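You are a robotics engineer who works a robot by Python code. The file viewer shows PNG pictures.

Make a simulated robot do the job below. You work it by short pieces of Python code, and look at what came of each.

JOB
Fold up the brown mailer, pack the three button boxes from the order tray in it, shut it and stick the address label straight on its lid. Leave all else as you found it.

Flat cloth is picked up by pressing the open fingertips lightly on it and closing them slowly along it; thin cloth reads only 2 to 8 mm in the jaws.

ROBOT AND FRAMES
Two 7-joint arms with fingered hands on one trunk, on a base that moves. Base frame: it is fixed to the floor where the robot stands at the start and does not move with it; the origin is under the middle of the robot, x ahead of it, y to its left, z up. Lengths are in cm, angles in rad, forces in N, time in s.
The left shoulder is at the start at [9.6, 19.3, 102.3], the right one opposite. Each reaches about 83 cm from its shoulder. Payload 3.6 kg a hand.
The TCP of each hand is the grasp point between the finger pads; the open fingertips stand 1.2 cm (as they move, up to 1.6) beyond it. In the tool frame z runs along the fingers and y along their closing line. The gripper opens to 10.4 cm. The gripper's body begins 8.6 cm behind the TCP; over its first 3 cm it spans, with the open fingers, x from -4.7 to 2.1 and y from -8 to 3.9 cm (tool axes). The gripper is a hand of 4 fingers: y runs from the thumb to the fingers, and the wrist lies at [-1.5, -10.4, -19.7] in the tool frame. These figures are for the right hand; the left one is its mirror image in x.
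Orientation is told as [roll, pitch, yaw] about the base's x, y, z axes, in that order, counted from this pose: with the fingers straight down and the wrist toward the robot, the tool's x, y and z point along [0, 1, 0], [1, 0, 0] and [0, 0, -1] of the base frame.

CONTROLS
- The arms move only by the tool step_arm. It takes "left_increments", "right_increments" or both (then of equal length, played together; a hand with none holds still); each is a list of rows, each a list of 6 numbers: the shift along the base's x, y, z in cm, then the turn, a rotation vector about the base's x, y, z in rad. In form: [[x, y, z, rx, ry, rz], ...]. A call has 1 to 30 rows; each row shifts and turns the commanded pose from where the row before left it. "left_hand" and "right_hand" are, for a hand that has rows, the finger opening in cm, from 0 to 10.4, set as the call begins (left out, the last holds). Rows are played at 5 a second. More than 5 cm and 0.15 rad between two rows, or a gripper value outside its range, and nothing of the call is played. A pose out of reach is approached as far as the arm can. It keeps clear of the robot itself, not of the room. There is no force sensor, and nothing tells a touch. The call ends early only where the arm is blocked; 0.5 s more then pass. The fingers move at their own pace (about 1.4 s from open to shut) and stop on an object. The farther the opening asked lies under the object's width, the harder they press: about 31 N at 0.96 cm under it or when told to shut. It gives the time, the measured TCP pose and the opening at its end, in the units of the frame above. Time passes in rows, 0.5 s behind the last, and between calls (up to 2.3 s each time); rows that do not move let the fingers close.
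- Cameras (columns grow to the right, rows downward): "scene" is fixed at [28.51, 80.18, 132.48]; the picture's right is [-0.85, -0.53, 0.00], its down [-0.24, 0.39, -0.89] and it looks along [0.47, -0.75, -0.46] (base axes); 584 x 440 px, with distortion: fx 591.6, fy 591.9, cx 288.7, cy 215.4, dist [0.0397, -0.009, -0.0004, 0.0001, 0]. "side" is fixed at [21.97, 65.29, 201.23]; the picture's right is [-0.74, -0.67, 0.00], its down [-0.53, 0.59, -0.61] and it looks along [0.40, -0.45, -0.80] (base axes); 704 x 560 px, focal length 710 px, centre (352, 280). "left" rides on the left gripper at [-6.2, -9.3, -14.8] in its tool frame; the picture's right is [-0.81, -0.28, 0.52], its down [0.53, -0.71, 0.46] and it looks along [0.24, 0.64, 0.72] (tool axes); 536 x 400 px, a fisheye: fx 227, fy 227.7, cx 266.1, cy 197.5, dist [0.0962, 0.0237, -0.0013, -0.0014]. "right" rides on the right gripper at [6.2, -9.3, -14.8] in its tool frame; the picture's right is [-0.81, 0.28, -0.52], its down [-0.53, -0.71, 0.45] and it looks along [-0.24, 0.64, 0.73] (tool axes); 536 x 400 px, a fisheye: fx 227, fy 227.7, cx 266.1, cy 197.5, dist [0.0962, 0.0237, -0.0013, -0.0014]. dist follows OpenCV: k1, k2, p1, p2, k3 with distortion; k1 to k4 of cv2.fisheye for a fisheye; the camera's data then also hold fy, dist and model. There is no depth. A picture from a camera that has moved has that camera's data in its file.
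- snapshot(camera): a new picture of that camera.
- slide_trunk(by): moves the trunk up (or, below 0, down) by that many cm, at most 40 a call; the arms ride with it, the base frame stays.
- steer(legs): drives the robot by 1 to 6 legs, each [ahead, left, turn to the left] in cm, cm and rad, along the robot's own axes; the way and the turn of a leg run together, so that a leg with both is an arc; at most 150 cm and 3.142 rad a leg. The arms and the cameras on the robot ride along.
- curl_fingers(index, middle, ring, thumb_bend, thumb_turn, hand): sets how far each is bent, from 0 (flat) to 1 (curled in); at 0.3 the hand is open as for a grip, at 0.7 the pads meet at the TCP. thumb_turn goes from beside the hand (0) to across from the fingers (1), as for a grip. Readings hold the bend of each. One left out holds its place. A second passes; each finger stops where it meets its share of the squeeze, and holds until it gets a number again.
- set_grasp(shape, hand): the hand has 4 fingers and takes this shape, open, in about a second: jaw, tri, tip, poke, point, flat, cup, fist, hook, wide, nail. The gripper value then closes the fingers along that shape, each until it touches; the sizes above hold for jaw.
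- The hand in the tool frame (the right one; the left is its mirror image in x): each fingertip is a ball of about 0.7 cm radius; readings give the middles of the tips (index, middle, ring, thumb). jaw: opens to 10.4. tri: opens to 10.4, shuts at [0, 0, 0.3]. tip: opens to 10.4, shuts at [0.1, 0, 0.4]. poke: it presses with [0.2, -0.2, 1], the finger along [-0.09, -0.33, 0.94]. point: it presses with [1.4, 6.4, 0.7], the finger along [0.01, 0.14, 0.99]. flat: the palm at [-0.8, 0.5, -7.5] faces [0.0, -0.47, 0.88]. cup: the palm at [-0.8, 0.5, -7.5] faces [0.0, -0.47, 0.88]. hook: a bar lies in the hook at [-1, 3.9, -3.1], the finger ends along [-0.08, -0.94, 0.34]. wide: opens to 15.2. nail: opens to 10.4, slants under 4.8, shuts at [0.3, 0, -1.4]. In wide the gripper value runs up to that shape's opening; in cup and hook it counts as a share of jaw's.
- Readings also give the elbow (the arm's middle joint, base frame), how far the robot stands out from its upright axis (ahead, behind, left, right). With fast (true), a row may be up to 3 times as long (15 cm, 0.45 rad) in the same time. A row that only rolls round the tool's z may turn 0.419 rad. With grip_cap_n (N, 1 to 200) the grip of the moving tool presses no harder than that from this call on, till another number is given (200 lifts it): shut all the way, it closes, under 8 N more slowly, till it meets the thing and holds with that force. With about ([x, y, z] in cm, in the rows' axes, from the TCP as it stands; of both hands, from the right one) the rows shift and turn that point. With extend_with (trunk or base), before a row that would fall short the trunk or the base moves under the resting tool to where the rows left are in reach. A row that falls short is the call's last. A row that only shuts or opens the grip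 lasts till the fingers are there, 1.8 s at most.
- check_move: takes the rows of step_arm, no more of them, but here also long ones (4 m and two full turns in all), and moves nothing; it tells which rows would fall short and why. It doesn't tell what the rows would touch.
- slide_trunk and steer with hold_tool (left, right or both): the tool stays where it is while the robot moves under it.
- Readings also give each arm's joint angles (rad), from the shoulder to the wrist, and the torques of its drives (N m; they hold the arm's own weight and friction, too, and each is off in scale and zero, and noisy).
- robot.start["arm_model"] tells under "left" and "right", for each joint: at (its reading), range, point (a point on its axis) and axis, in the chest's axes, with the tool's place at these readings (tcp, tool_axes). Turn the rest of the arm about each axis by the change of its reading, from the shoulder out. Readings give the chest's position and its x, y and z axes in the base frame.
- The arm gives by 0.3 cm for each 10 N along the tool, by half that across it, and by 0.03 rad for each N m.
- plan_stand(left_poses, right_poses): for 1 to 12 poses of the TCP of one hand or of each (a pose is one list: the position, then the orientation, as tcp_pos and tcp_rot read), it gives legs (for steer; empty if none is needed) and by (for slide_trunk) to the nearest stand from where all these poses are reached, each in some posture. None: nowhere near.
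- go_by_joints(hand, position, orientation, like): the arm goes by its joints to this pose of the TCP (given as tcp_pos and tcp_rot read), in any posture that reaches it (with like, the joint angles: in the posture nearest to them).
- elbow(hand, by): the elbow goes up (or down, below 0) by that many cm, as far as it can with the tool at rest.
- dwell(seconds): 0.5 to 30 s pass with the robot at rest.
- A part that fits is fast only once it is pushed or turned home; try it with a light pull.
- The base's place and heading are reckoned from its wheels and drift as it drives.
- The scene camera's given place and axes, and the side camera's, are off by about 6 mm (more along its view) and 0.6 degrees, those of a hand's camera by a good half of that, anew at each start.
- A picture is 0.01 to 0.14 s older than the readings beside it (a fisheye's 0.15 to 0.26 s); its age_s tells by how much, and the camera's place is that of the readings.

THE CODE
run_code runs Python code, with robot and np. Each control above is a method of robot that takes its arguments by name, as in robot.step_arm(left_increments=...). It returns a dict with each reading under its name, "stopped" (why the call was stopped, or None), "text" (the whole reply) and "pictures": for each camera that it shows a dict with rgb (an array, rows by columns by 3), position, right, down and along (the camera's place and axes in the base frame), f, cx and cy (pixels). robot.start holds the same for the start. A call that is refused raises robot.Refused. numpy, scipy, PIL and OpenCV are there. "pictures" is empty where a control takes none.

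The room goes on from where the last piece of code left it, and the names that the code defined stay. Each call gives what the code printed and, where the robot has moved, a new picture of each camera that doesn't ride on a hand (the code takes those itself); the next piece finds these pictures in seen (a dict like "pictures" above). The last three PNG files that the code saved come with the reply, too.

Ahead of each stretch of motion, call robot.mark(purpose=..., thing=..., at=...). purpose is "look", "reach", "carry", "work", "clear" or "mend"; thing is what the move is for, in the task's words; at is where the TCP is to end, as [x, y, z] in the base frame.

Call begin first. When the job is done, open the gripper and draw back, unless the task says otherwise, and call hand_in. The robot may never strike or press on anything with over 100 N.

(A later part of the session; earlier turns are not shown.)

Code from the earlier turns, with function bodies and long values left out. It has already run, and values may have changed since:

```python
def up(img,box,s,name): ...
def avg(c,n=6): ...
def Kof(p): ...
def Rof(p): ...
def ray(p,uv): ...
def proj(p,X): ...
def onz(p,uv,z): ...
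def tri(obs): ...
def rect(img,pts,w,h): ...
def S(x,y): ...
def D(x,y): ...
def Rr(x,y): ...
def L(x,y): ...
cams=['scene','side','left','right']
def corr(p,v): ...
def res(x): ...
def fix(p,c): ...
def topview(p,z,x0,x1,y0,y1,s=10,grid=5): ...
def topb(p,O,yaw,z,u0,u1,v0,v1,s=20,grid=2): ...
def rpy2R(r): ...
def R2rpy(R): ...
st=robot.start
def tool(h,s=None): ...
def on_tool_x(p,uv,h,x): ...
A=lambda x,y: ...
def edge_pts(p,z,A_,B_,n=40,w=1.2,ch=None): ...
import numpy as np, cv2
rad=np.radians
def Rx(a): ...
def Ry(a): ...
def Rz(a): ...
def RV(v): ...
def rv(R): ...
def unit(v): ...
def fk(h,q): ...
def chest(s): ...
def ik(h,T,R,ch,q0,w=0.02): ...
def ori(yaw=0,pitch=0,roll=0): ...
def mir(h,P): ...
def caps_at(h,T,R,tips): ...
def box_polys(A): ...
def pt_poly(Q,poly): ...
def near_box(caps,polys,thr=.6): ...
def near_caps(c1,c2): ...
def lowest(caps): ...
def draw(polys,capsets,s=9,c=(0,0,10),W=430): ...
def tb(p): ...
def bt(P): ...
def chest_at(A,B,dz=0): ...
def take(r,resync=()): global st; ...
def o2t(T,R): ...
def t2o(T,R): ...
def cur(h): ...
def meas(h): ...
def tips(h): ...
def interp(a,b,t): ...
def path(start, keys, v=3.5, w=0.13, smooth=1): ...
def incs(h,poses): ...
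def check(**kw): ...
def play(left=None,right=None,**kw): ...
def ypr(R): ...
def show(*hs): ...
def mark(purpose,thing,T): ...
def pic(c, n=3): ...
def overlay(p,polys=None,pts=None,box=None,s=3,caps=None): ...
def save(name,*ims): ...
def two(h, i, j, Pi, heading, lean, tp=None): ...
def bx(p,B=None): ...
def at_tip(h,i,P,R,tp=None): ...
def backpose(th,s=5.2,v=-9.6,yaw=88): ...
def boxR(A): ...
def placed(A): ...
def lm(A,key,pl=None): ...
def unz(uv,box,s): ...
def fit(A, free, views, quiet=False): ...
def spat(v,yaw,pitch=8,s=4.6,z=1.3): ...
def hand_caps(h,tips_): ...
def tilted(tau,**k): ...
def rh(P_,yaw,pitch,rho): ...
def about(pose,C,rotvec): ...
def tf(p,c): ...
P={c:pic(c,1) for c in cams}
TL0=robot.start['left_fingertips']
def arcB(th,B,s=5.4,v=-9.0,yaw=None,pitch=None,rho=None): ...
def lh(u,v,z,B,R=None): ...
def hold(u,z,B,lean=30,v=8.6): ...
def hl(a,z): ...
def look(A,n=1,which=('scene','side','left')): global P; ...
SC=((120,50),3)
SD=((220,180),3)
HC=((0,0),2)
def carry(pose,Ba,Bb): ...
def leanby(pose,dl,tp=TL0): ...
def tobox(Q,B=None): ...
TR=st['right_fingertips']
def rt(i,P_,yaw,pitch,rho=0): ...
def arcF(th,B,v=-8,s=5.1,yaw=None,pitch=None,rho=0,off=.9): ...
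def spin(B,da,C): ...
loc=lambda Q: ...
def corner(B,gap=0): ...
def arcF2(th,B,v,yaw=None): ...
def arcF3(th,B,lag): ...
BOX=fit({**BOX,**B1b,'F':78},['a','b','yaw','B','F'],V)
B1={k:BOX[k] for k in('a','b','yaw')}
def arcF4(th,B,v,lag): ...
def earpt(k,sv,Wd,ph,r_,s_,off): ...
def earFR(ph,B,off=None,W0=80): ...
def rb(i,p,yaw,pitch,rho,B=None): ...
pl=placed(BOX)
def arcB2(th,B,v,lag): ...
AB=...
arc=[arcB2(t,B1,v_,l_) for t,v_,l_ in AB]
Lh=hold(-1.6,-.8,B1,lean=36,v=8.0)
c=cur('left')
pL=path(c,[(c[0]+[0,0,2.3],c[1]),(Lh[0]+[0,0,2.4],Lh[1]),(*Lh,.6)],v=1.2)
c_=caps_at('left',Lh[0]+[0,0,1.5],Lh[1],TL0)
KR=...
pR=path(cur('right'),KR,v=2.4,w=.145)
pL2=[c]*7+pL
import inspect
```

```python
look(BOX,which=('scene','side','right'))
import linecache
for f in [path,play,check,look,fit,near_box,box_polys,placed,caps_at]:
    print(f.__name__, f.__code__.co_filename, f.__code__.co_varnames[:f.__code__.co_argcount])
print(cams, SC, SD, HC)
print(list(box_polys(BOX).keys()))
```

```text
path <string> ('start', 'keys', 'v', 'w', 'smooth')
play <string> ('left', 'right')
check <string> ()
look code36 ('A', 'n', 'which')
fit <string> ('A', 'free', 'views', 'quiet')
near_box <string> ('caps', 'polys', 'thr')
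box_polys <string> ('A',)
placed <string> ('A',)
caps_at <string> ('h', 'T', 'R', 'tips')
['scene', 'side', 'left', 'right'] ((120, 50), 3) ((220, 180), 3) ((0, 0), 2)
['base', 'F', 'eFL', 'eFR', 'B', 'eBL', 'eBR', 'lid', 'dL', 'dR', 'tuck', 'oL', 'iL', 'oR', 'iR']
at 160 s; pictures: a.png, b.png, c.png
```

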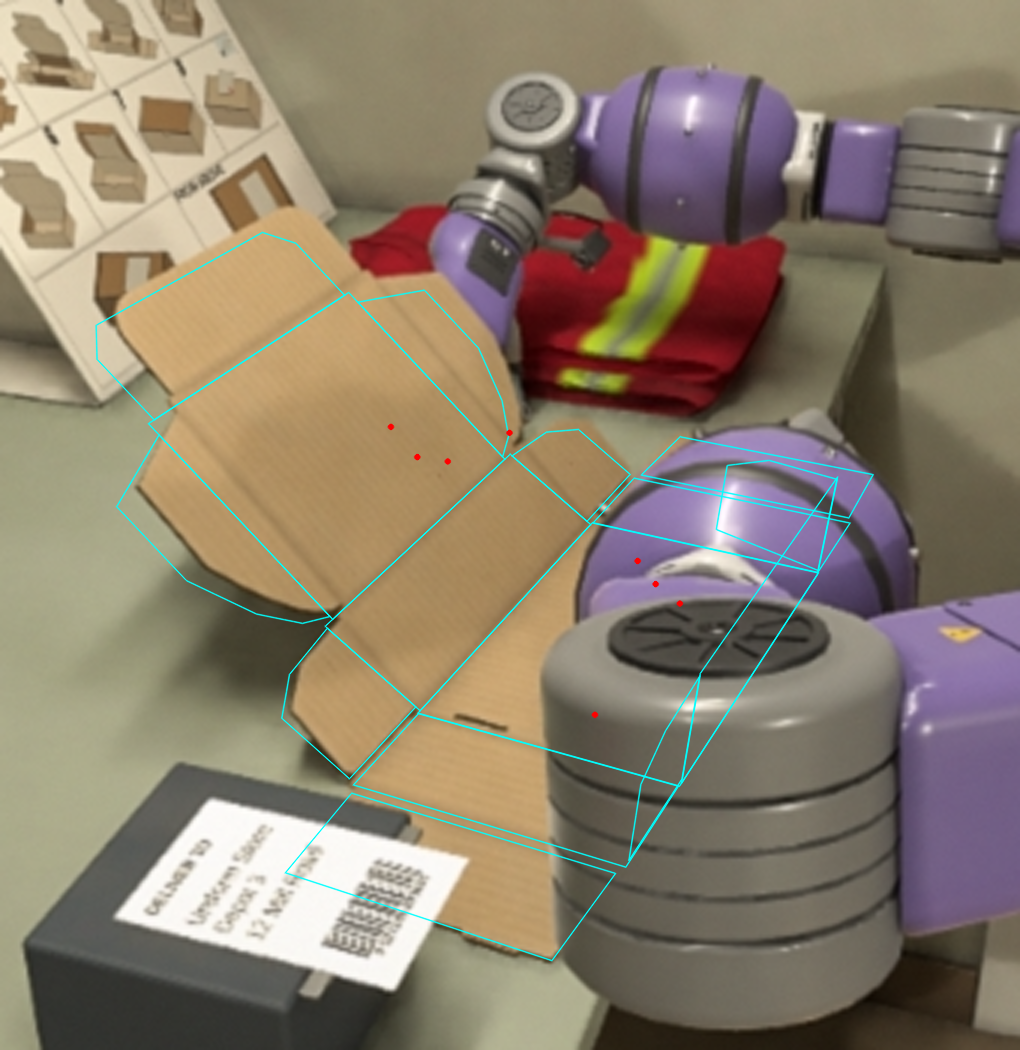

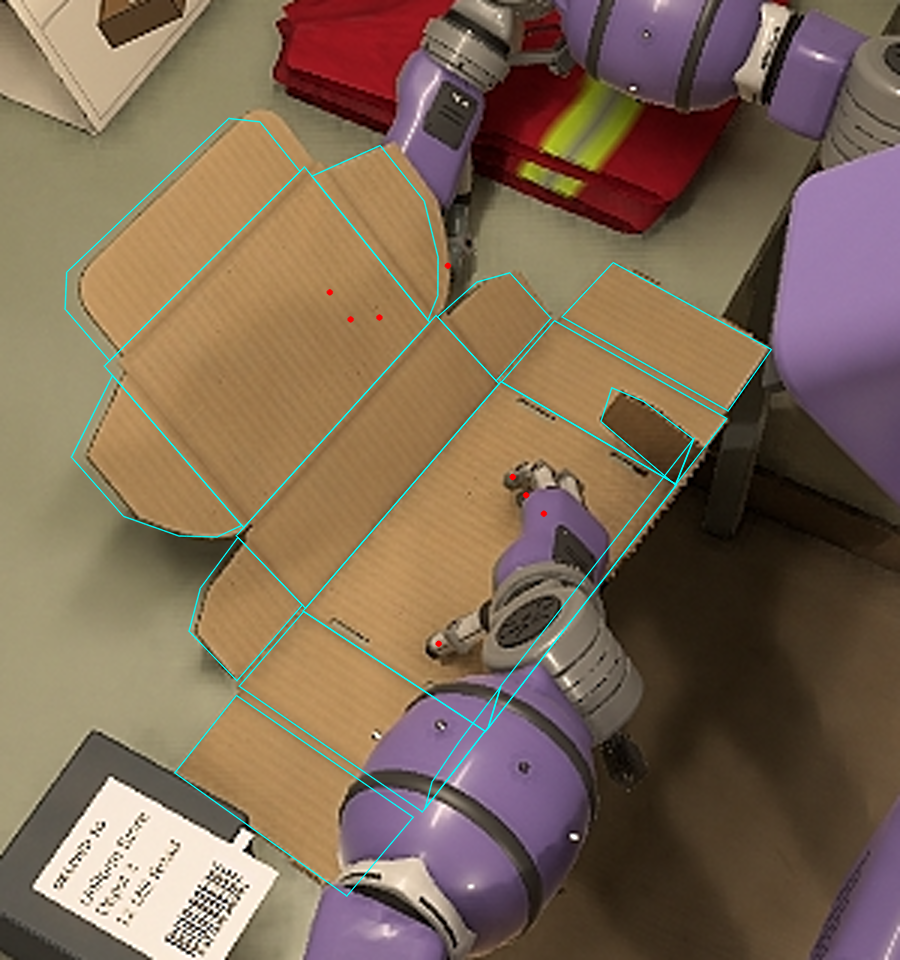

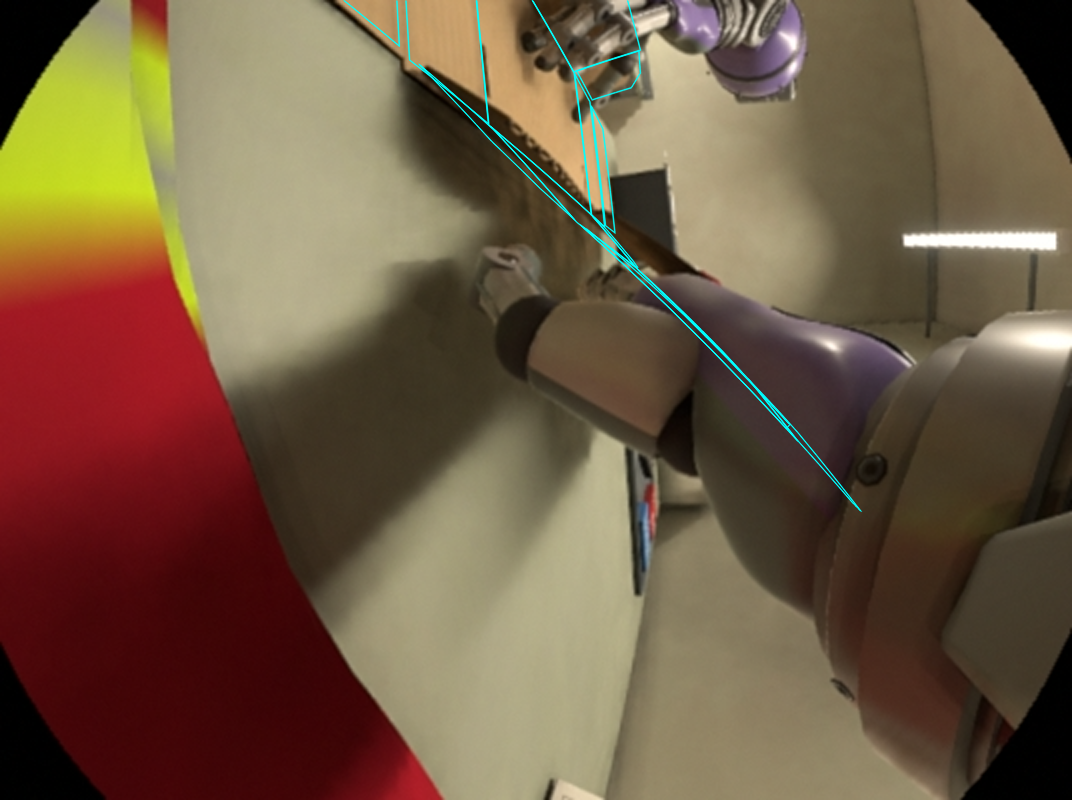

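```python
arc=[arcB2(t,B1,v_,l_) for t,v_,l_ in AB]
pth=path(cur('right'),arc,v=1.6,smooth=0)
print(len(pth))
mark('work','back wall of the mailer',arc[-1][0])
r=play(right=pth)
show()
print('tip in box',tobox(tips('right')[0]))
look(dict(BOX,B=138,lid=0),which=('scene','side','right'))
```

```text
19
left tcp [4.21 8.22 0.78] ypr [-94.9   2.7  36.4] err [-0.13  0.04  1.19] [-0.5 -0.5  0.1] open 9.59 jaw [0.28, 0.3, 0.3, 0.38, 1.0]
   tips [[3.28, 2.2, 0.51], [4.85, 2.22, 1.47], [5.95, 2.11, 2.71], [5.09, 14.25, 0.78]] tool [[-0.67, 6.06, 0.2], [1.16, 5.95, 0.35], [2.79, 6.02, 0.01], [0.46, -6.08, -0.01]]
   q [-0.862, 2.403, 1.272, 2.325, 0.675, -0.682, 0.173] tq [3.97, 0.48, -1.01, -0.99, 0.94, -0.53, 0.19] elbow [-7. 48. 24.]
right tcp [16.66  0.72  4.73] ypr [127.7  -8.  -50.5] err [ 0.32 -0.21  0.73] [ 0.5 -0.   0.3] open 5.54 fingers [0.04, 0.01, 0.02, 1.0, 0.19]
   tips [[9.4, 6.77, 4.17], [9.52, 8.71, 5.2], [10.85, 8.85, 7.16], [9.08, -0.26, 3.65]] tool [[0.74, 9.21, -2.04], [-1.02, 10.52, -1.83], [-3.17, 9.55, -2.13], [4.61, 3.97, -4.75]]
   q [1.876, 0.913, -1.213, 1.721, 1.993, -0.941, -2.009] tq [5.02, -3.88, -1.56, 7.5, 1.84, -2.64, 0.45] elbow [-12. -32.  17.]
tip in box [3.66396725 1.37813183 4.16719223]
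at 166 s; pictures: scene, side, a.png, b.png, c.png
```

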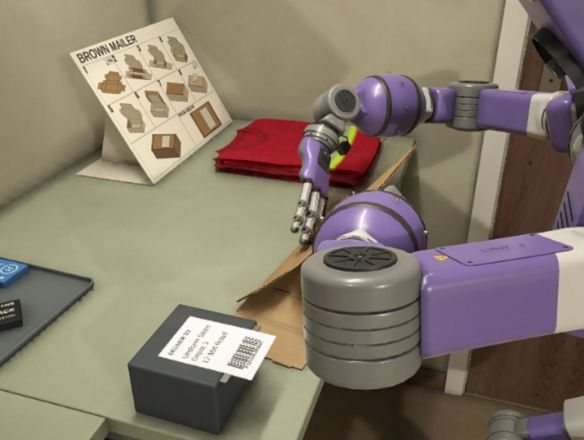

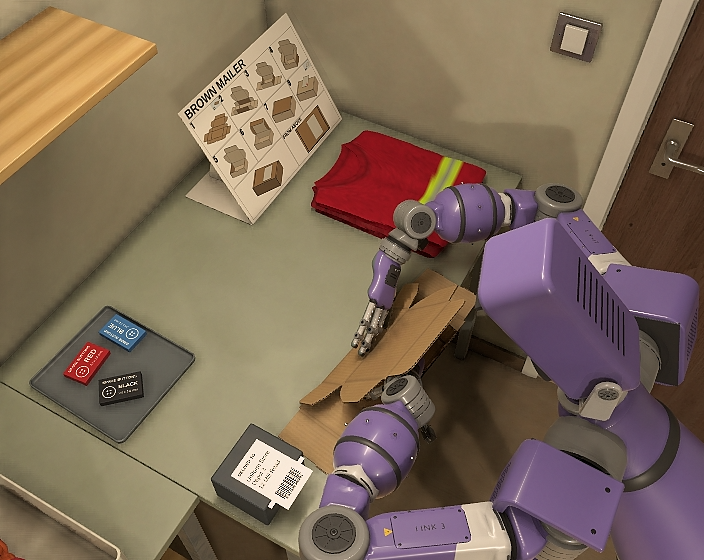

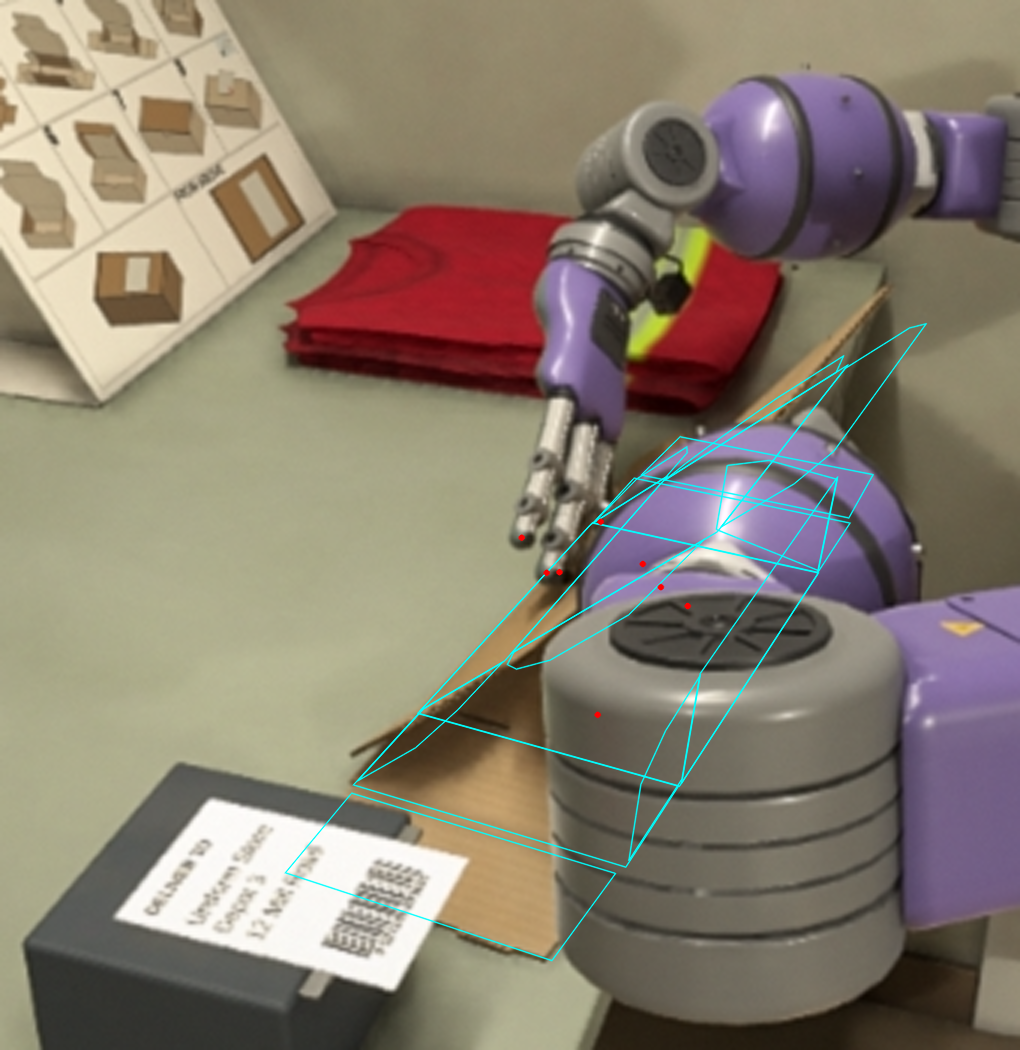

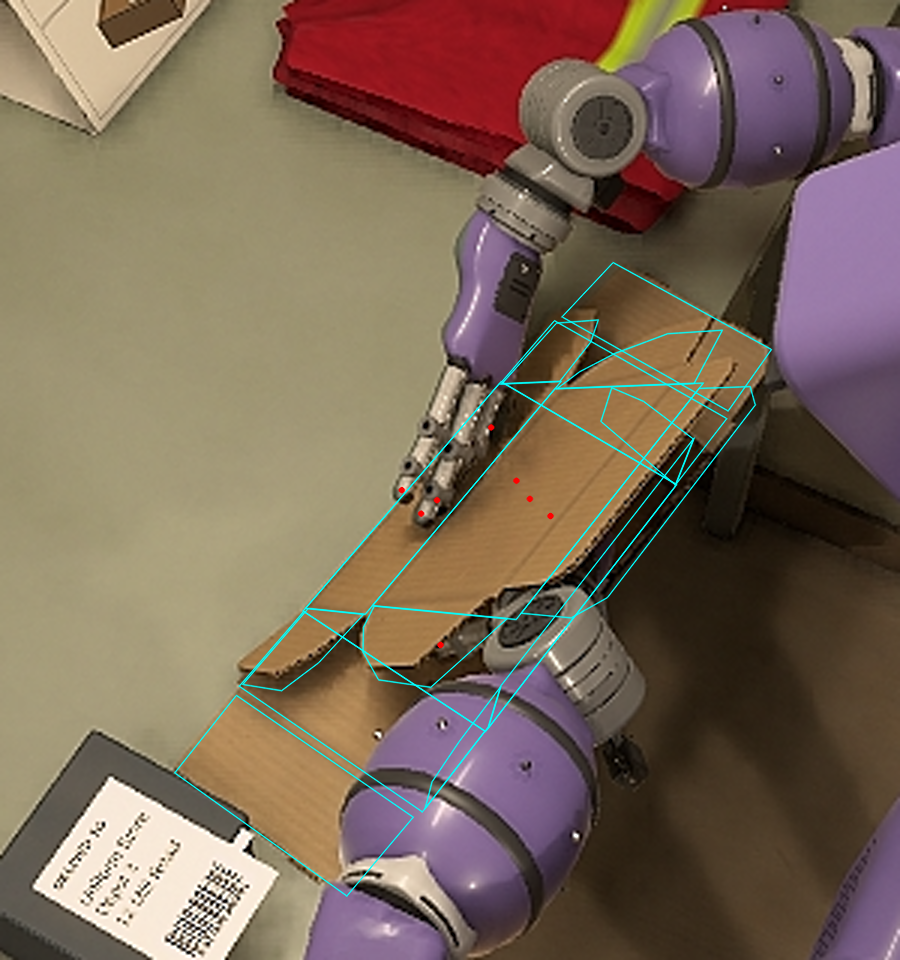

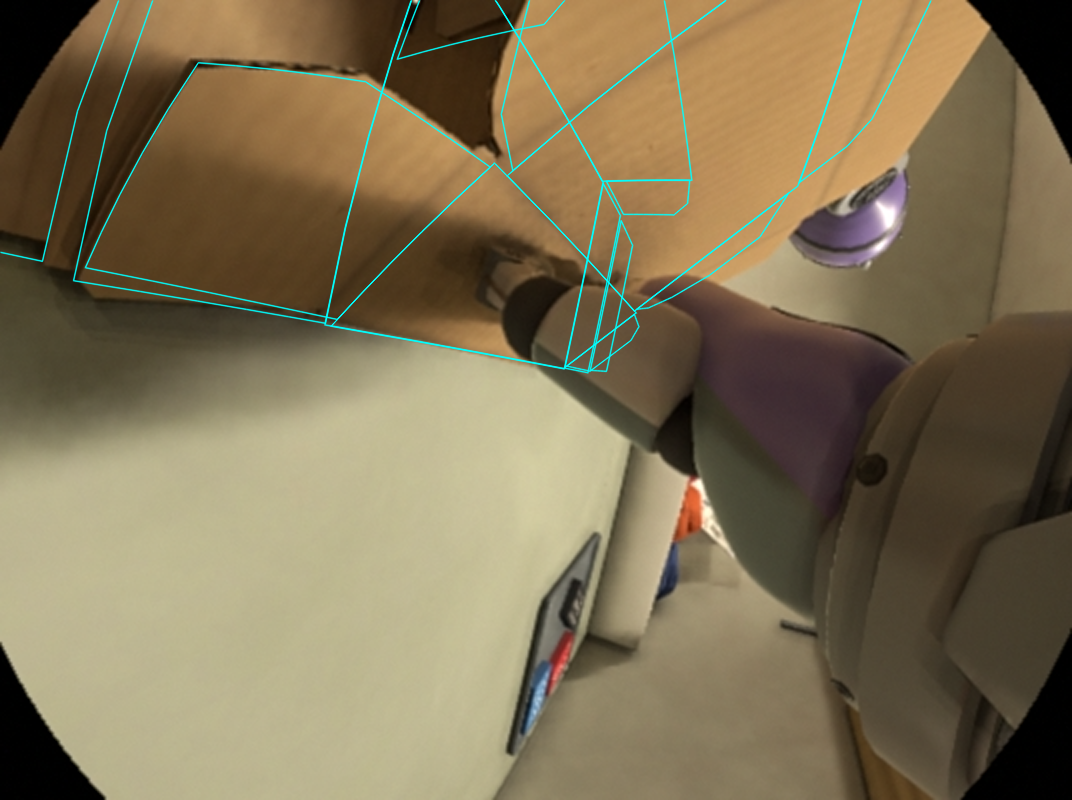

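```python
k1=arcB2(145,B1,1.5,1.35)
mark('work','back wall of the mailer',k1[0])
r=play(right=path(cur('right'),[k1,k1],v=0.5,smooth=0)+[k1]*4)
show()
print('tip in box',tobox(tips('right')[0]))
look(dict(BOX,B=142,lid=-5),which=('side','right'))
```

```text
left tcp [4.2  8.25 0.76] ypr [-95.1   2.2  36.6] err [-0.14  0.07  1.17] [-0.  -0.6 -0.2] open 9.58 jaw [0.28, 0.3, 0.3, 0.38, 1.0]
   tips [[3.27, 2.09, 0.5], [4.81, 2.24, 1.4], [5.91, 2.12, 2.65], [5.06, 14.22, 0.67]] tool [[-0.6, 6.2, 0.18], [1.16, 5.95, 0.35], [2.79, 6.02, 0.01], [0.34, -6.02, 0.08]]
   q [-0.859, 2.405, 1.269, 2.325, 0.681, -0.684, 0.168] tq [4.87, 1.73, -0.53, -1.11, 1.11, -0.3, 0.41] elbow [-7. 48. 24.]
right tcp [16.31  0.74  4.44] ypr [127.5  -7.6 -50.2] err [ 0.33 -0.23  0.96] [0.7 0.5 0.1] open 5.22 fingers [0.06, 0.01, 0.02, 0.97, 0.04]
   tips [[9.33, 6.92, 3.97], [9.21, 8.77, 5.0], [10.56, 8.89, 6.95], [8.66, 0.15, 3.88]] tool [[0.58, 9.13, -1.84], [-1.02, 10.52, -1.83], [-3.17, 9.55, -2.13], [4.12, 4.22, -4.94]]
   q [1.866, 0.92, -1.21, 1.728, 1.998, -0.937, -2.005] tq [3.15, -4.31, -3.35, 8.07, 1.42, -3.13, 0.3] elbow [-12. -32.  17.]
tip in box [3.5722119  1.51585191 3.96654302]
at 170 s; pictures: scene, side, a.png, b.png
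```

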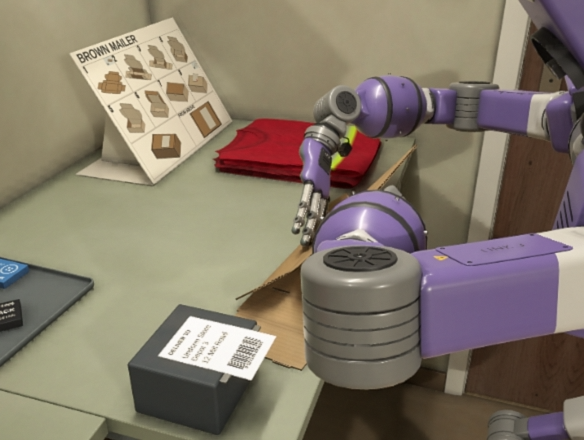

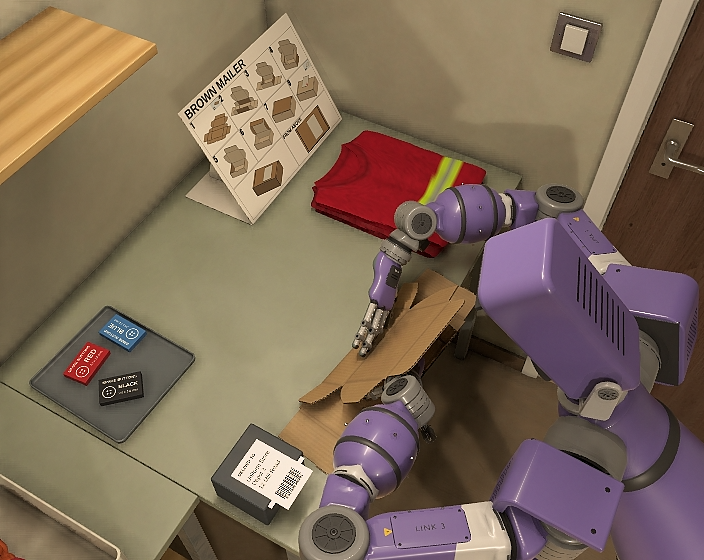

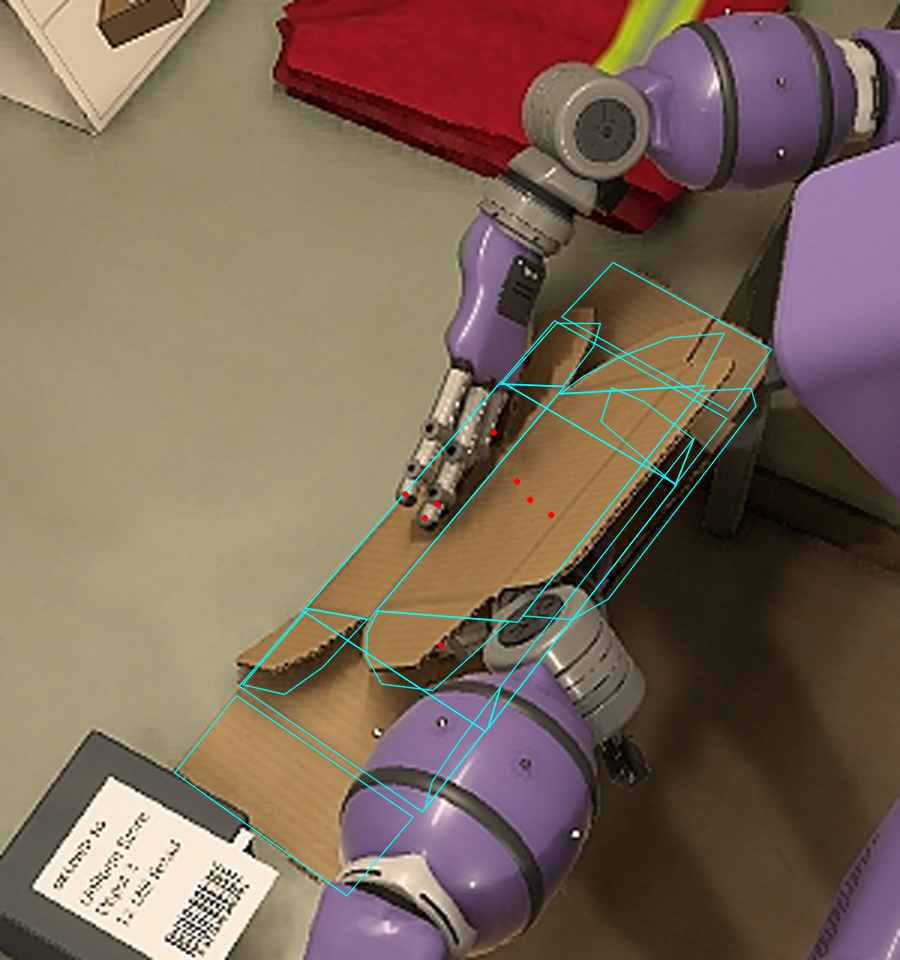

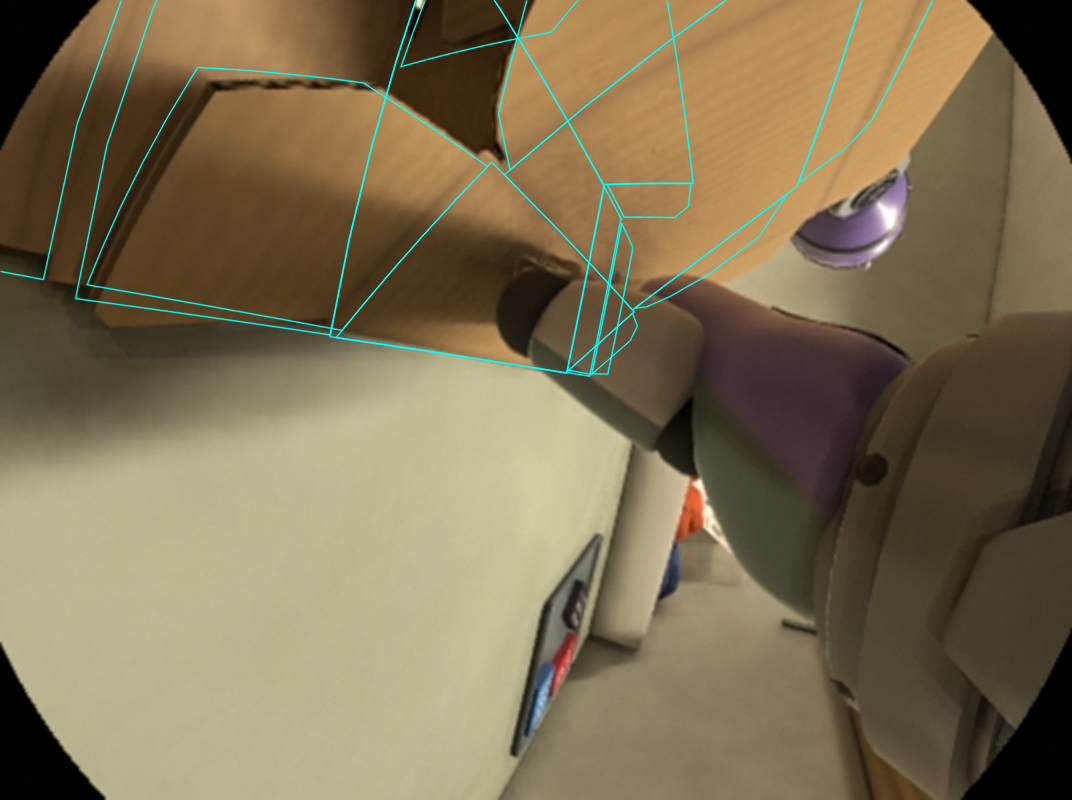

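```python
def earBR(ph,B,off=None,W0=82,rho=72,pitch=8):
    off=np.interp(ph,[0,60,140],[1.1,.6,.4]) if off is None else off
    Wd=W0+8*np.cos(rad(ph))*min(1,max(ph,0)/45)
    return rb(1,earpt('B',-1,Wd,ph,4.8,3.6,off),np.interp(ph,[0,45,90,140],[102,98,92,86]),pitch,rho,B)
def rep(keys,A_fn,tp=None,h='right',thr=0.8):
    for i,k in enumerate(keys):
        tp_=TR if tp is None else tp
        c=caps_at(h,k[0],k[1],tp_)
        pl=placed(A_fn(i))
        print(i,np.round(tobox(k[0]+(k[1]@np.array(tp_).T).T),1).tolist(),near_box(c,pl,thr),lowest(c))
c=caps_at('right',*cur('right'),TR)
print(type(c)); print(c if not isinstance(c,dict) else {k:np.round(np.hstack(v),1).tolist() for k,v in c.items()})
phs=[0,20,45,70,90,110,128,144]
ks=[earBR(p,B1) for p in phs]
rep(ks,lambda i:dict(BOX,B=82+8*np.cos(rad(phs[i]))*min(1,phs[i]/45),lid=7,eBR=phs[i],F=76))
rel=[arcB2(t,B1,1.5,l) for t,l in [(132,.6),(120,.4),(105,.2),(92,0)]]+[arcB2(76,B1,0,-.3), rb(1,[10.8,-8,4.3],104,8,68), earBR(0,B1,off=1.9)]
pth=path(cur('right'),rel,v=2.0,smooth=0)
print(len(pth)); print(check(right=pth))
print(check(right=path(cur('right'),rel[-1:]+ks,v=3,smooth=0)))
```

```text
<class 'list'>
[('index1', array([8.80811954, 0.14211886, 7.25127504]), array([8.02894229, 3.8170957 , 5.15904464]), 0.8), ('index2', array([8.02894229, 3.8170957 , 5.15904464]), array([8.20491122, 7.04825433, 2.80773673]), 0.72), ('middle1', array([9.41942949, 1.60035553, 8.48003293]), array([8.82801729, 5.49519641, 6.30507404]), 0.8), ('middle2', array([8.82801729, 5.49519641, 6.30507404]), array([8.84591374, 9.10036984, 3.96148614]), 0.72), ('ring1', array([10.48465002,  1.95849498, 10.13745301]), array([10.1647524 ,  5.75548592,  8.1021893 ]), 0.8), ('ring2', array([10.1647524 ,  5.75548592,  8.1021893 ]), array([9.97292969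, 9.35499378, 6.10897344]), 0.72), ('palm', array([ 8.65918726, -0.94855331,  8.15584863]), array([ 9.6477043 , -5.15146705, 10.22668183]), 1.7), ('palm', array([ 9.45333328, -0.08816463,  9.52298557]), array([10.44185032, -4.29107837, 11.59381877]), 1.7), ('palm', array([10.2474793 ,  0.77222406, 10.89012251]), array([11.23599634, -3.43068968, 12.96095571]), 1.7), ('heel', array([ 9.93397253, -4.80824691, 10.89768886]), array([11.02858804, -7.12649952, 11.72080594]), 2.3), ('heel', array([10.90459544, -3.75666074, 12.56863401]), array([11.99921096, -6.07491334, 13.39175109]), 2.3), ('flange', array([10.95592388, -8.82095877, 14.54100589]), array([10.70281798, -9.88081382, 15.35503579]), 3.9), ('wrist', array([ 10.19164101, -13.7208568 ,  19.38526755]), array([  9.30925654, -14.67684423,  17.8662265 ]), 5.2), ('cam', array([  8.87368333, -15.48760291,   9.80812832]), array([  8.51078609, -16.69948062,  10.2549594 ]), 1.9), ('camarm', array([  9.48608777, -11.70761059,  13.26162204]), array([  8.63881147, -15.89713395,   9.93896995]), 0.8), ('thumb1', array([10.13181925, -4.90185445,  8.20843352]), array([ 9.27761227, -4.37803513,  4.95175672]), 1.2), ('thumb2', array([ 9.27761227, -4.37803513,  4.95175672]), array([ 8.52406912, -1.81116552,  3.37906695]), 0.95), ('thumb3', array([ 8.52406912, -1.81116552,  3.37906695]), array([ 8.01605256, -0.29944421,  2.1698036 ]), 0.8)]
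0 [[8.8, -17.9, 2.3], [8.7, -15.7, 3.5], [9.5, -15.3, 5.8], [10.4, -25.0, 1.6]] {('index2', 'eBR'): 0.6, ('middle2', 'eBR'): 0.4, ('ring2', 'eBR'): 0.8} (0.81, 'thumb3')
1 [[6.6, -17.9, 2.5], [6.7, -15.8, 3.8], [7.4, -15.4, 6.1], [8.1, -25.1, 1.9]] {('middle2', 'eBR'): 0.2, ('ring2', 'eBR'): 0.6} (1.05, 'thumb3')
2 [[4.3, -17.0, 2.6], [4.4, -14.9, 3.8], [5.2, -14.5, 6.1], [5.4, -24.2, 1.9]] {('middle2', 'eBR'): 0.0, ('ring2', 'eBR'): 0.2} (1.12, 'thumb3')
3 [[3.0, -15.2, 2.9], [3.2, -13.1, 4.1], [3.9, -12.8, 6.4], [3.7, -22.5, 2.2]] {('middle2', 'eBR'): -0.1, ('ring2', 'eBR'): -0.3} (1.38, 'thumb3')
4 [[2.6, -13.5, 3.1], [2.9, -11.5, 4.4], [3.7, -11.2, 6.6], [2.9, -20.9, 2.4]] {('middle2', 'eBR'): -0.2, ('ring2', 'eBR'): -0.5} (1.63, 'thumb3')
5 [[2.8, -11.8, 3.3], [3.2, -9.8, 4.5], [4.0, -9.5, 6.8], [2.9, -19.2, 2.6]] {('middle2', 'eBR'): -0.2, ('ring2', 'eBR'): -0.5} (1.81, 'thumb3')
6 [[3.5, -10.4, 3.3], [4.0, -8.3, 4.5], [4.8, -8.1, 6.8], [3.3, -17.7, 2.6]] {('middle2', 'eBR'): -0.3, ('ring2', 'eBR'): -0.5} (1.82, 'thumb3')
7 [[4.5, -9.3, 3.2], [5.0, -7.3, 4.4], [5.8, -7.1, 6.7], [4.1, -16.7, 2.5]] {('middle2', 'eBR'): -0.3, ('ring2', 'eBR'): -0.4} (1.67, 'thumb3')
16
right every row is in reach
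right fingertips at the last pose, as now bent (base frame): [[77.2, -9.8, 82.5], [76.4, -8.1, 83.5], [77.3, -7.5, 85.6], [78.9, -16.3, 82.4]]
None
right every row is in reach
right fingertips at the last pose, as now bent (base frame): [[71.4, -2.0, 83.5], [71.0, -0.1, 84.5], [72.0, 0.2, 86.6], [71.1, -8.7, 83.4]]
None
at 173 s; pictures: scene, side
```

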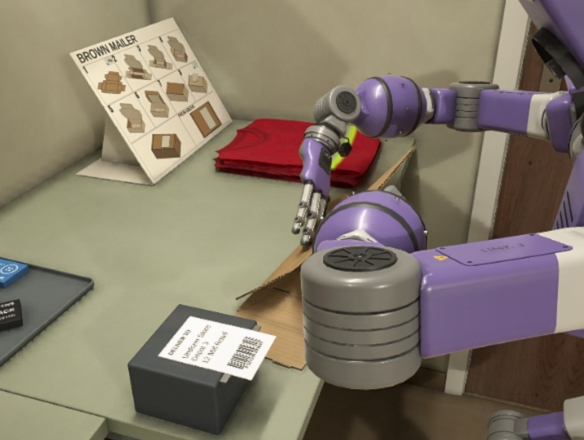

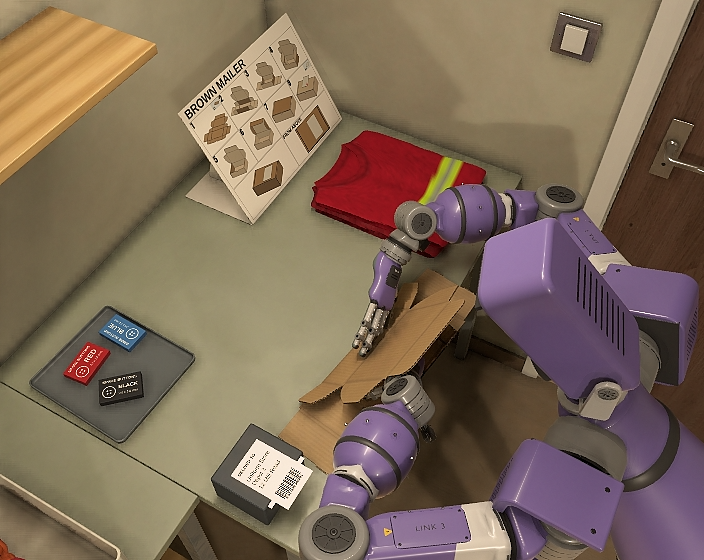

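```python
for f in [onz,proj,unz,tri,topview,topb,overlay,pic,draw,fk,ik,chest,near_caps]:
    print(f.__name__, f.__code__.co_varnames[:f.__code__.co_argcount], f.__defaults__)
S=P['side']
for px in [(275,78),(450,160),(635,232),(680,190)]:
    print(px, np.round(onz(S,(220+px[0]/3,180+px[1]/3),0.3),1))
def shirt_clear(c):
    best=(99,None)
    for nm,p,q,r_ in c:
        for t in np.linspace(0,1,7):
            x=p+(q-p)*t
            d=np.array([max(7.5-x[0],0,x[0]-38),max(x[1]+21.8,0),max(x[2]-4.0,0)])
            dd=np.linalg.norm(d)-r_
            if dd<best[0]: best=(round(dd,1),nm)
    return best
for rho,pitch in [(72,8),(82,3),(82,-5),(85,-10)]:
    print(rho,pitch)
    for p in [0,20,45]:
        k=earBR(p,B1,rho=rho,pitch=pitch); c=caps_at('right',k[0],k[1],TR)
        print('  ',p,np.round(tobox(k[0]+(k[1]@np.array(TR).T).T),1).tolist(),shirt_clear(c),lowest(c),near_box(c,placed(dict(BOX,B=82+8*np.cos(rad(p))*min(1,p/45),lid=7,eBR=p,F=76)),1.0))
```

```text
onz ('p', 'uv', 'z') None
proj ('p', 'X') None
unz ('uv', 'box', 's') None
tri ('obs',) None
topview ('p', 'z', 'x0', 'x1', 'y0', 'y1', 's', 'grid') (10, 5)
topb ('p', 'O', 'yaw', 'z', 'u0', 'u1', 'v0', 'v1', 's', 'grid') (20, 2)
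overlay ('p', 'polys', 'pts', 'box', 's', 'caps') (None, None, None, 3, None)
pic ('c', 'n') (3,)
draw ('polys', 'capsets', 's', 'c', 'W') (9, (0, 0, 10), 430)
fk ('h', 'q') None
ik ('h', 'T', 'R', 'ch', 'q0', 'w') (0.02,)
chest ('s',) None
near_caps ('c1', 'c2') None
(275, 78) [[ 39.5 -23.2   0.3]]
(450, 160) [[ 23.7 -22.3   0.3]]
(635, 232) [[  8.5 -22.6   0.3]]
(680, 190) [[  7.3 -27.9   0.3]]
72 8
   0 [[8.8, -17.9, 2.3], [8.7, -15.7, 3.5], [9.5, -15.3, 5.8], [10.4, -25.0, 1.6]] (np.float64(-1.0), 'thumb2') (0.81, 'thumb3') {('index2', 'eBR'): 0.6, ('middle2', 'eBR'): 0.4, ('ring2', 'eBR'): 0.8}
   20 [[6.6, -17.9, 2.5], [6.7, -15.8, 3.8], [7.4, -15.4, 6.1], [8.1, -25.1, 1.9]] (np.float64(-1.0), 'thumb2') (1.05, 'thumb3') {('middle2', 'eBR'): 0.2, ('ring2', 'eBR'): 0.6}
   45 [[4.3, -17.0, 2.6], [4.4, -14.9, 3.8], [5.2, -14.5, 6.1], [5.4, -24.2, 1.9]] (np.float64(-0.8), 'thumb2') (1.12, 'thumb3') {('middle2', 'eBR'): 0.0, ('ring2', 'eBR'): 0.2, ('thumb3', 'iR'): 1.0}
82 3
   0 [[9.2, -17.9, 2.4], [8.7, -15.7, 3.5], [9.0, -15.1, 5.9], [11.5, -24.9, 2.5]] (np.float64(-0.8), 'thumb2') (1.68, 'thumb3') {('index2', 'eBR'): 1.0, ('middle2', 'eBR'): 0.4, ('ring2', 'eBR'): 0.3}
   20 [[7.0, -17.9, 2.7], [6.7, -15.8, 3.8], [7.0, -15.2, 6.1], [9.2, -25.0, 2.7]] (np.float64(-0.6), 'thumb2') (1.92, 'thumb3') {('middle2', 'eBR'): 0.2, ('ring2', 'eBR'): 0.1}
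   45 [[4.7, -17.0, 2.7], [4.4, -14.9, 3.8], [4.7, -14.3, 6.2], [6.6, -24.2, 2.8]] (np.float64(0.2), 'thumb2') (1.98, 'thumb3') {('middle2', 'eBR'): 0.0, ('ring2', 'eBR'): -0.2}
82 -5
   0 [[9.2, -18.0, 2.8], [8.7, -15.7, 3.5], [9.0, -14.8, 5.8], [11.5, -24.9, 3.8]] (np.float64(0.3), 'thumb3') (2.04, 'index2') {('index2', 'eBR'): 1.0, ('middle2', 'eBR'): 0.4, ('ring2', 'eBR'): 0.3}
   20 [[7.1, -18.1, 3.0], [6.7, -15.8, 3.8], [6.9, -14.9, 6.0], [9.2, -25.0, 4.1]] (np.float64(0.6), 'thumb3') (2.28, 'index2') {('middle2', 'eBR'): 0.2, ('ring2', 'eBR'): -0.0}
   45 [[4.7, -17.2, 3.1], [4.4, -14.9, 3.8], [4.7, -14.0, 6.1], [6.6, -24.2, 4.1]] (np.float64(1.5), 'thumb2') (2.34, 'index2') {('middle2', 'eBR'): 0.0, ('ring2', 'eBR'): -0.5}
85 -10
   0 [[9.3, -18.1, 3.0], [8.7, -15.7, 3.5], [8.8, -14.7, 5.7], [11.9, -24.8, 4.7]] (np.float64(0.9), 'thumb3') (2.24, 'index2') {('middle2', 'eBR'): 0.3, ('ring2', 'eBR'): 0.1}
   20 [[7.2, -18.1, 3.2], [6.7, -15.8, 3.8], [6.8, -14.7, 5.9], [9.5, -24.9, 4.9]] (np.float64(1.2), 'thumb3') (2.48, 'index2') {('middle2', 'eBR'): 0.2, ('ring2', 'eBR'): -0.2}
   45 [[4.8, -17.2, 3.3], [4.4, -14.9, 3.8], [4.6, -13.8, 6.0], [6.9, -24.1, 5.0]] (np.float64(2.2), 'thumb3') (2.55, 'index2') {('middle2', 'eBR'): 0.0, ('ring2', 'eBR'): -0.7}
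at 173 s; pictures: none, as the robot has not moved
```

```python
def earBR(ph,B,off=None,W0=82):
    off=np.interp(ph,[0,60,140],[1.1,.7,.45]) if off is None else off
    Wd=W0+8*np.cos(rad(ph))*min(1,max(ph,0)/45)
    return rb(1,earpt('B',-1,Wd,ph,4.8,3.5,off),np.interp(ph,[0,45,90,140],[101,97,91,86]),np.interp(ph,[0,30,90],[-13,-9,6]),np.interp(ph,[0,90],[82,88]),B)
rel=[arcB2(t,B1,1.5,l) for t,l in [(132,.6),(120,.4),(105,.2),(92,0)]]+[arcB2(76,B1,0,-.3), rb(1,[11.6,-7,4.3],108,-4,72), rb(1,[11.0,-13,4.0],105,-12,80), earBR(0,B1,off=1.9)]
pth=path(cur('right'),rel,v=2.0,smooth=0)
A=dict(BOX,B=80,lid=3,eBR=-3,F=76)
for k in pth[5:]:
    c=caps_at('right',k[0],k[1],TR); print(np.round(tobox(k[0]+k[1]@np.array(TR[1])),1),shirt_clear(c),near_box(c,placed(A),1.0))
print(check(right=pth))
cl=caps_at('left',*meas('left'),st['left_fingertips'])
for p in [0,20,45,70,90,110,128,144]:
    k=earBR(p,B1); c=caps_at('right',k[0],k[1],TR)
    print('  ',p,np.round(tobox(k[0]+(k[1]@np.array(TR).T).T),1).tolist(),shirt_clear(c),lowest(c),near_box(c,placed(dict(BOX,B=82+8*np.cos(rad(p))*min(1,p/45),lid=7,eBR=p,F=76)),1.0),near_caps(c,cl))
```

```text
[9.8 2.1 6.4] (np.float64(5.5), 'cam') {('index2', 'B'): 0.8, ('index2', 'lid'): 0.9, ('middle2', 'B'): 0.8, ('middle2', 'lid'): 0.8}
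[10.1  0.3  5.9] (np.float64(5.9), 'cam') {}
[10.4 -1.5  5.5] (np.float64(6.5), 'cam') {}
[10.8 -3.3  5.1] (np.float64(7.4), 'cam') {}
[11.2 -5.1  4.7] (np.float64(7.9), 'thumb1') {}
[11.6 -7.   4.3] (np.float64(6.6), 'thumb1') {}
[11.4 -9.   4.2] (np.float64(5.5), 'thumb1') {}
[ 11.2 -11.    4.1] (np.float64(4.7), 'thumb2') {}
[ 11. -13.   4.] (np.float64(3.4), 'thumb3') {}
[ 10.3 -14.4   3.7] (np.float64(2.2), 'thumb3') {}
[  9.5 -15.7   3.3] (np.float64(0.9), 'thumb3') {('middle2', 'eBR'): 0.6, ('ring2', 'eBR'): 0.7}
right every row is in reach
right fingertips at the last pose, as now bent (base frame): [[77.5, -9.9, 83.3], [76.3, -8.2, 83.5], [76.7, -6.9, 85.5], [79.6, -15.9, 85.6]]
None
   0 [[9.2, -18.1, 3.0], [8.7, -15.7, 3.4], [8.9, -14.5, 5.5], [11.3, -24.8, 5.0]] (np.float64(1.1), 'thumb3') (2.27, 'index2') {('index2', 'eBR'): 0.9, ('middle2', 'eBR'): 0.3, ('ring2', 'eBR'): 0.3} (12.4, 'ring2', 'ring2')
   20 [[7.1, -18.1, 3.1], [6.7, -15.8, 3.7], [6.9, -14.7, 5.8], [9.2, -25.0, 4.9]] (np.float64(1.1), 'thumb3') (2.39, 'index2') {('middle2', 'eBR'): 0.2, ('ring2', 'eBR'): -0.1} (11.5, 'ring2', 'ring2')
   45 [[4.8, -17.2, 3.0], [4.5, -14.9, 3.7], [4.6, -14.0, 6.0], [6.8, -24.2, 4.1]] (np.float64(1.4), 'thumb2') (2.25, 'index2') {('middle2', 'eBR'): 0.1, ('ring2', 'eBR'): -0.5} (10.1, 'ring2', 'ring2')
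   70 [[3.5, -15.4, 3.0], [3.2, -13.2, 4.0], [3.4, -12.6, 6.3], [5.2, -22.6, 3.3]] (np.float64(1.9), 'thumb1') (2.27, 'index2') {('middle2', 'eBR'): -0.1, ('ring2', 'eBR'): -0.7} (8.5, 'middle2', 'ring2')
   90 [[3.1, -13.7, 3.1], [2.9, -11.6, 4.3], [3.1, -11.1, 6.6], [4.6, -20.9, 2.8]] (np.float64(2.0), 'thumb1') (2.01, 'thumb3') {('middle2', 'eBR'): -0.1, ('ring2', 'eBR'): -0.4} (6.9, 'middle2', 'ring2')
   110 [[3.3, -11.9, 3.2], [3.2, -9.8, 4.4], [3.4, -9.4, 6.8], [4.5, -19.2, 3.0]] (np.float64(3.5), 'thumb1') (2.19, 'thumb3') {('middle2', 'eBR'): -0.2, ('ring2', 'eBR'): -0.3} (5.4, 'middle2', 'ring2')
   128 [[4.0, -10.5, 3.3], [4.0, -8.4, 4.4], [4.1, -8.0, 6.8], [5.0, -17.8, 3.0]] (np.float64(4.7), 'thumb1') (2.2, 'thumb3') {('middle2', 'eBR'): -0.2, ('ring2', 'eBR'): -0.2} (4.5, 'middle2', 'ring2')
   144 [[5.0, -9.5, 3.1], [4.9, -7.3, 4.3], [5.1, -6.9, 6.7], [5.8, -16.8, 2.9]] (np.float64(5.3), 'cam') (2.06, 'thumb3') {('index2', 'eBR'): 0.7, ('middle2', 'eBR'): -0.3, ('ring2', 'eBR'): -0.1} (4.3, 'middle2', 'ring2')
at 175 s; pictures: scene, side
```

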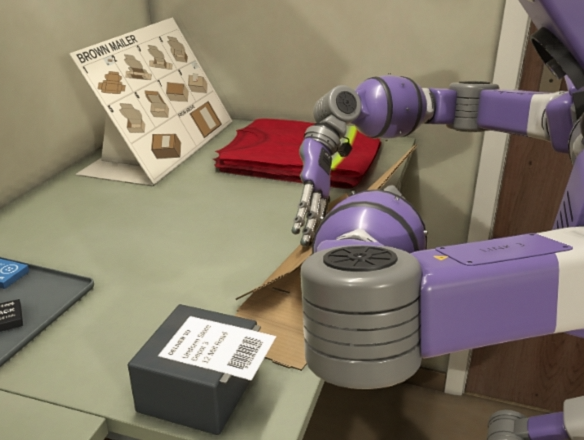

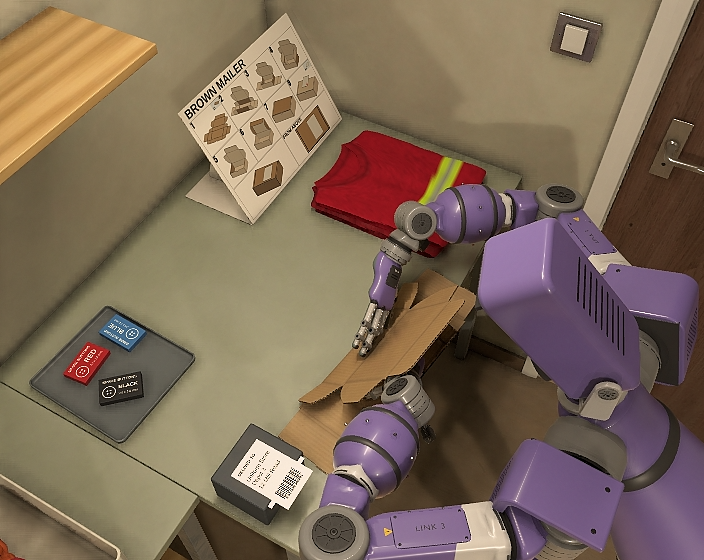

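```python
rel=[arcB2(t,B1,1.5,l)+(1.3,) for t,l in [(132,.6),(120,.4),(105,.2),(92,0)]]+[arcB2(76,B1,0,-.3)+(1.8,), rb(1,[11.6,-7,4.3],108,-4,72)+(3,), rb(1,[11.0,-13,4.0],105,-12,80)+(3,), earBR(0,B1,off=2.1)+(2,)]
pth=path(cur('right'),rel,v=2.0,smooth=0)
mark('reach','back-right ear of the mailer',rel[-1][0])
r=play(right=pth)
show()
look(dict(BOX,B=82,lid=3,F=76),which=('scene','side','right'))
```

```text
left tcp [4.23 8.16 0.75] ypr [-94.9   2.3  36.6] err [-0.11 -0.02  1.16] [-0.1 -0.6  0.1] open 9.53 jaw [0.27, 0.3, 0.3, 0.38, 1.0]
   tips [[3.33, 2.0, 0.5], [4.86, 2.16, 1.4], [5.97, 2.04, 2.65], [5.12, 14.07, 0.82]] tool [[-0.6, 6.2, 0.18], [1.16, 5.95, 0.35], [2.79, 6.02, 0.01], [0.49, -5.95, -0.02]]
   q [-0.859, 2.407, 1.271, 2.323, 0.679, -0.688, 0.169] tq [5.11, 1.23, -0.75, -0.38, 1.04, -0.6, 0.34] elbow [-7. 48. 24.]
right tcp [ 21.07 -16.55   7.6 ] ypr [141.5 -34.3 -48.2] err [-0.31  0.11  0.11] [ 0.1 -0.5 -0. ] open 5.27 fingers [0.04, 0.01, 0.02, 0.95, 0.12]
   tips [[13.55, -13.49, 2.71], [12.97, -10.98, 3.31], [13.56, -9.9, 5.35], [14.29, -19.78, 5.12]] tool [[1.27, 9.19, -1.94], [-1.01, 10.52, -1.83], [-3.17, 9.55, -2.13], [4.65, 4.12, -4.9]]
   q [2.0, 1.035, -1.178, 1.417, 1.953, -1.325, -2.651] tq [13.47, 0.24, 5.51, 1.32, 0.49, 0.38, 0.04] elbow [-15. -35.  20.]
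at 181 s; pictures: scene, side, a.png, b.png, c.png
```

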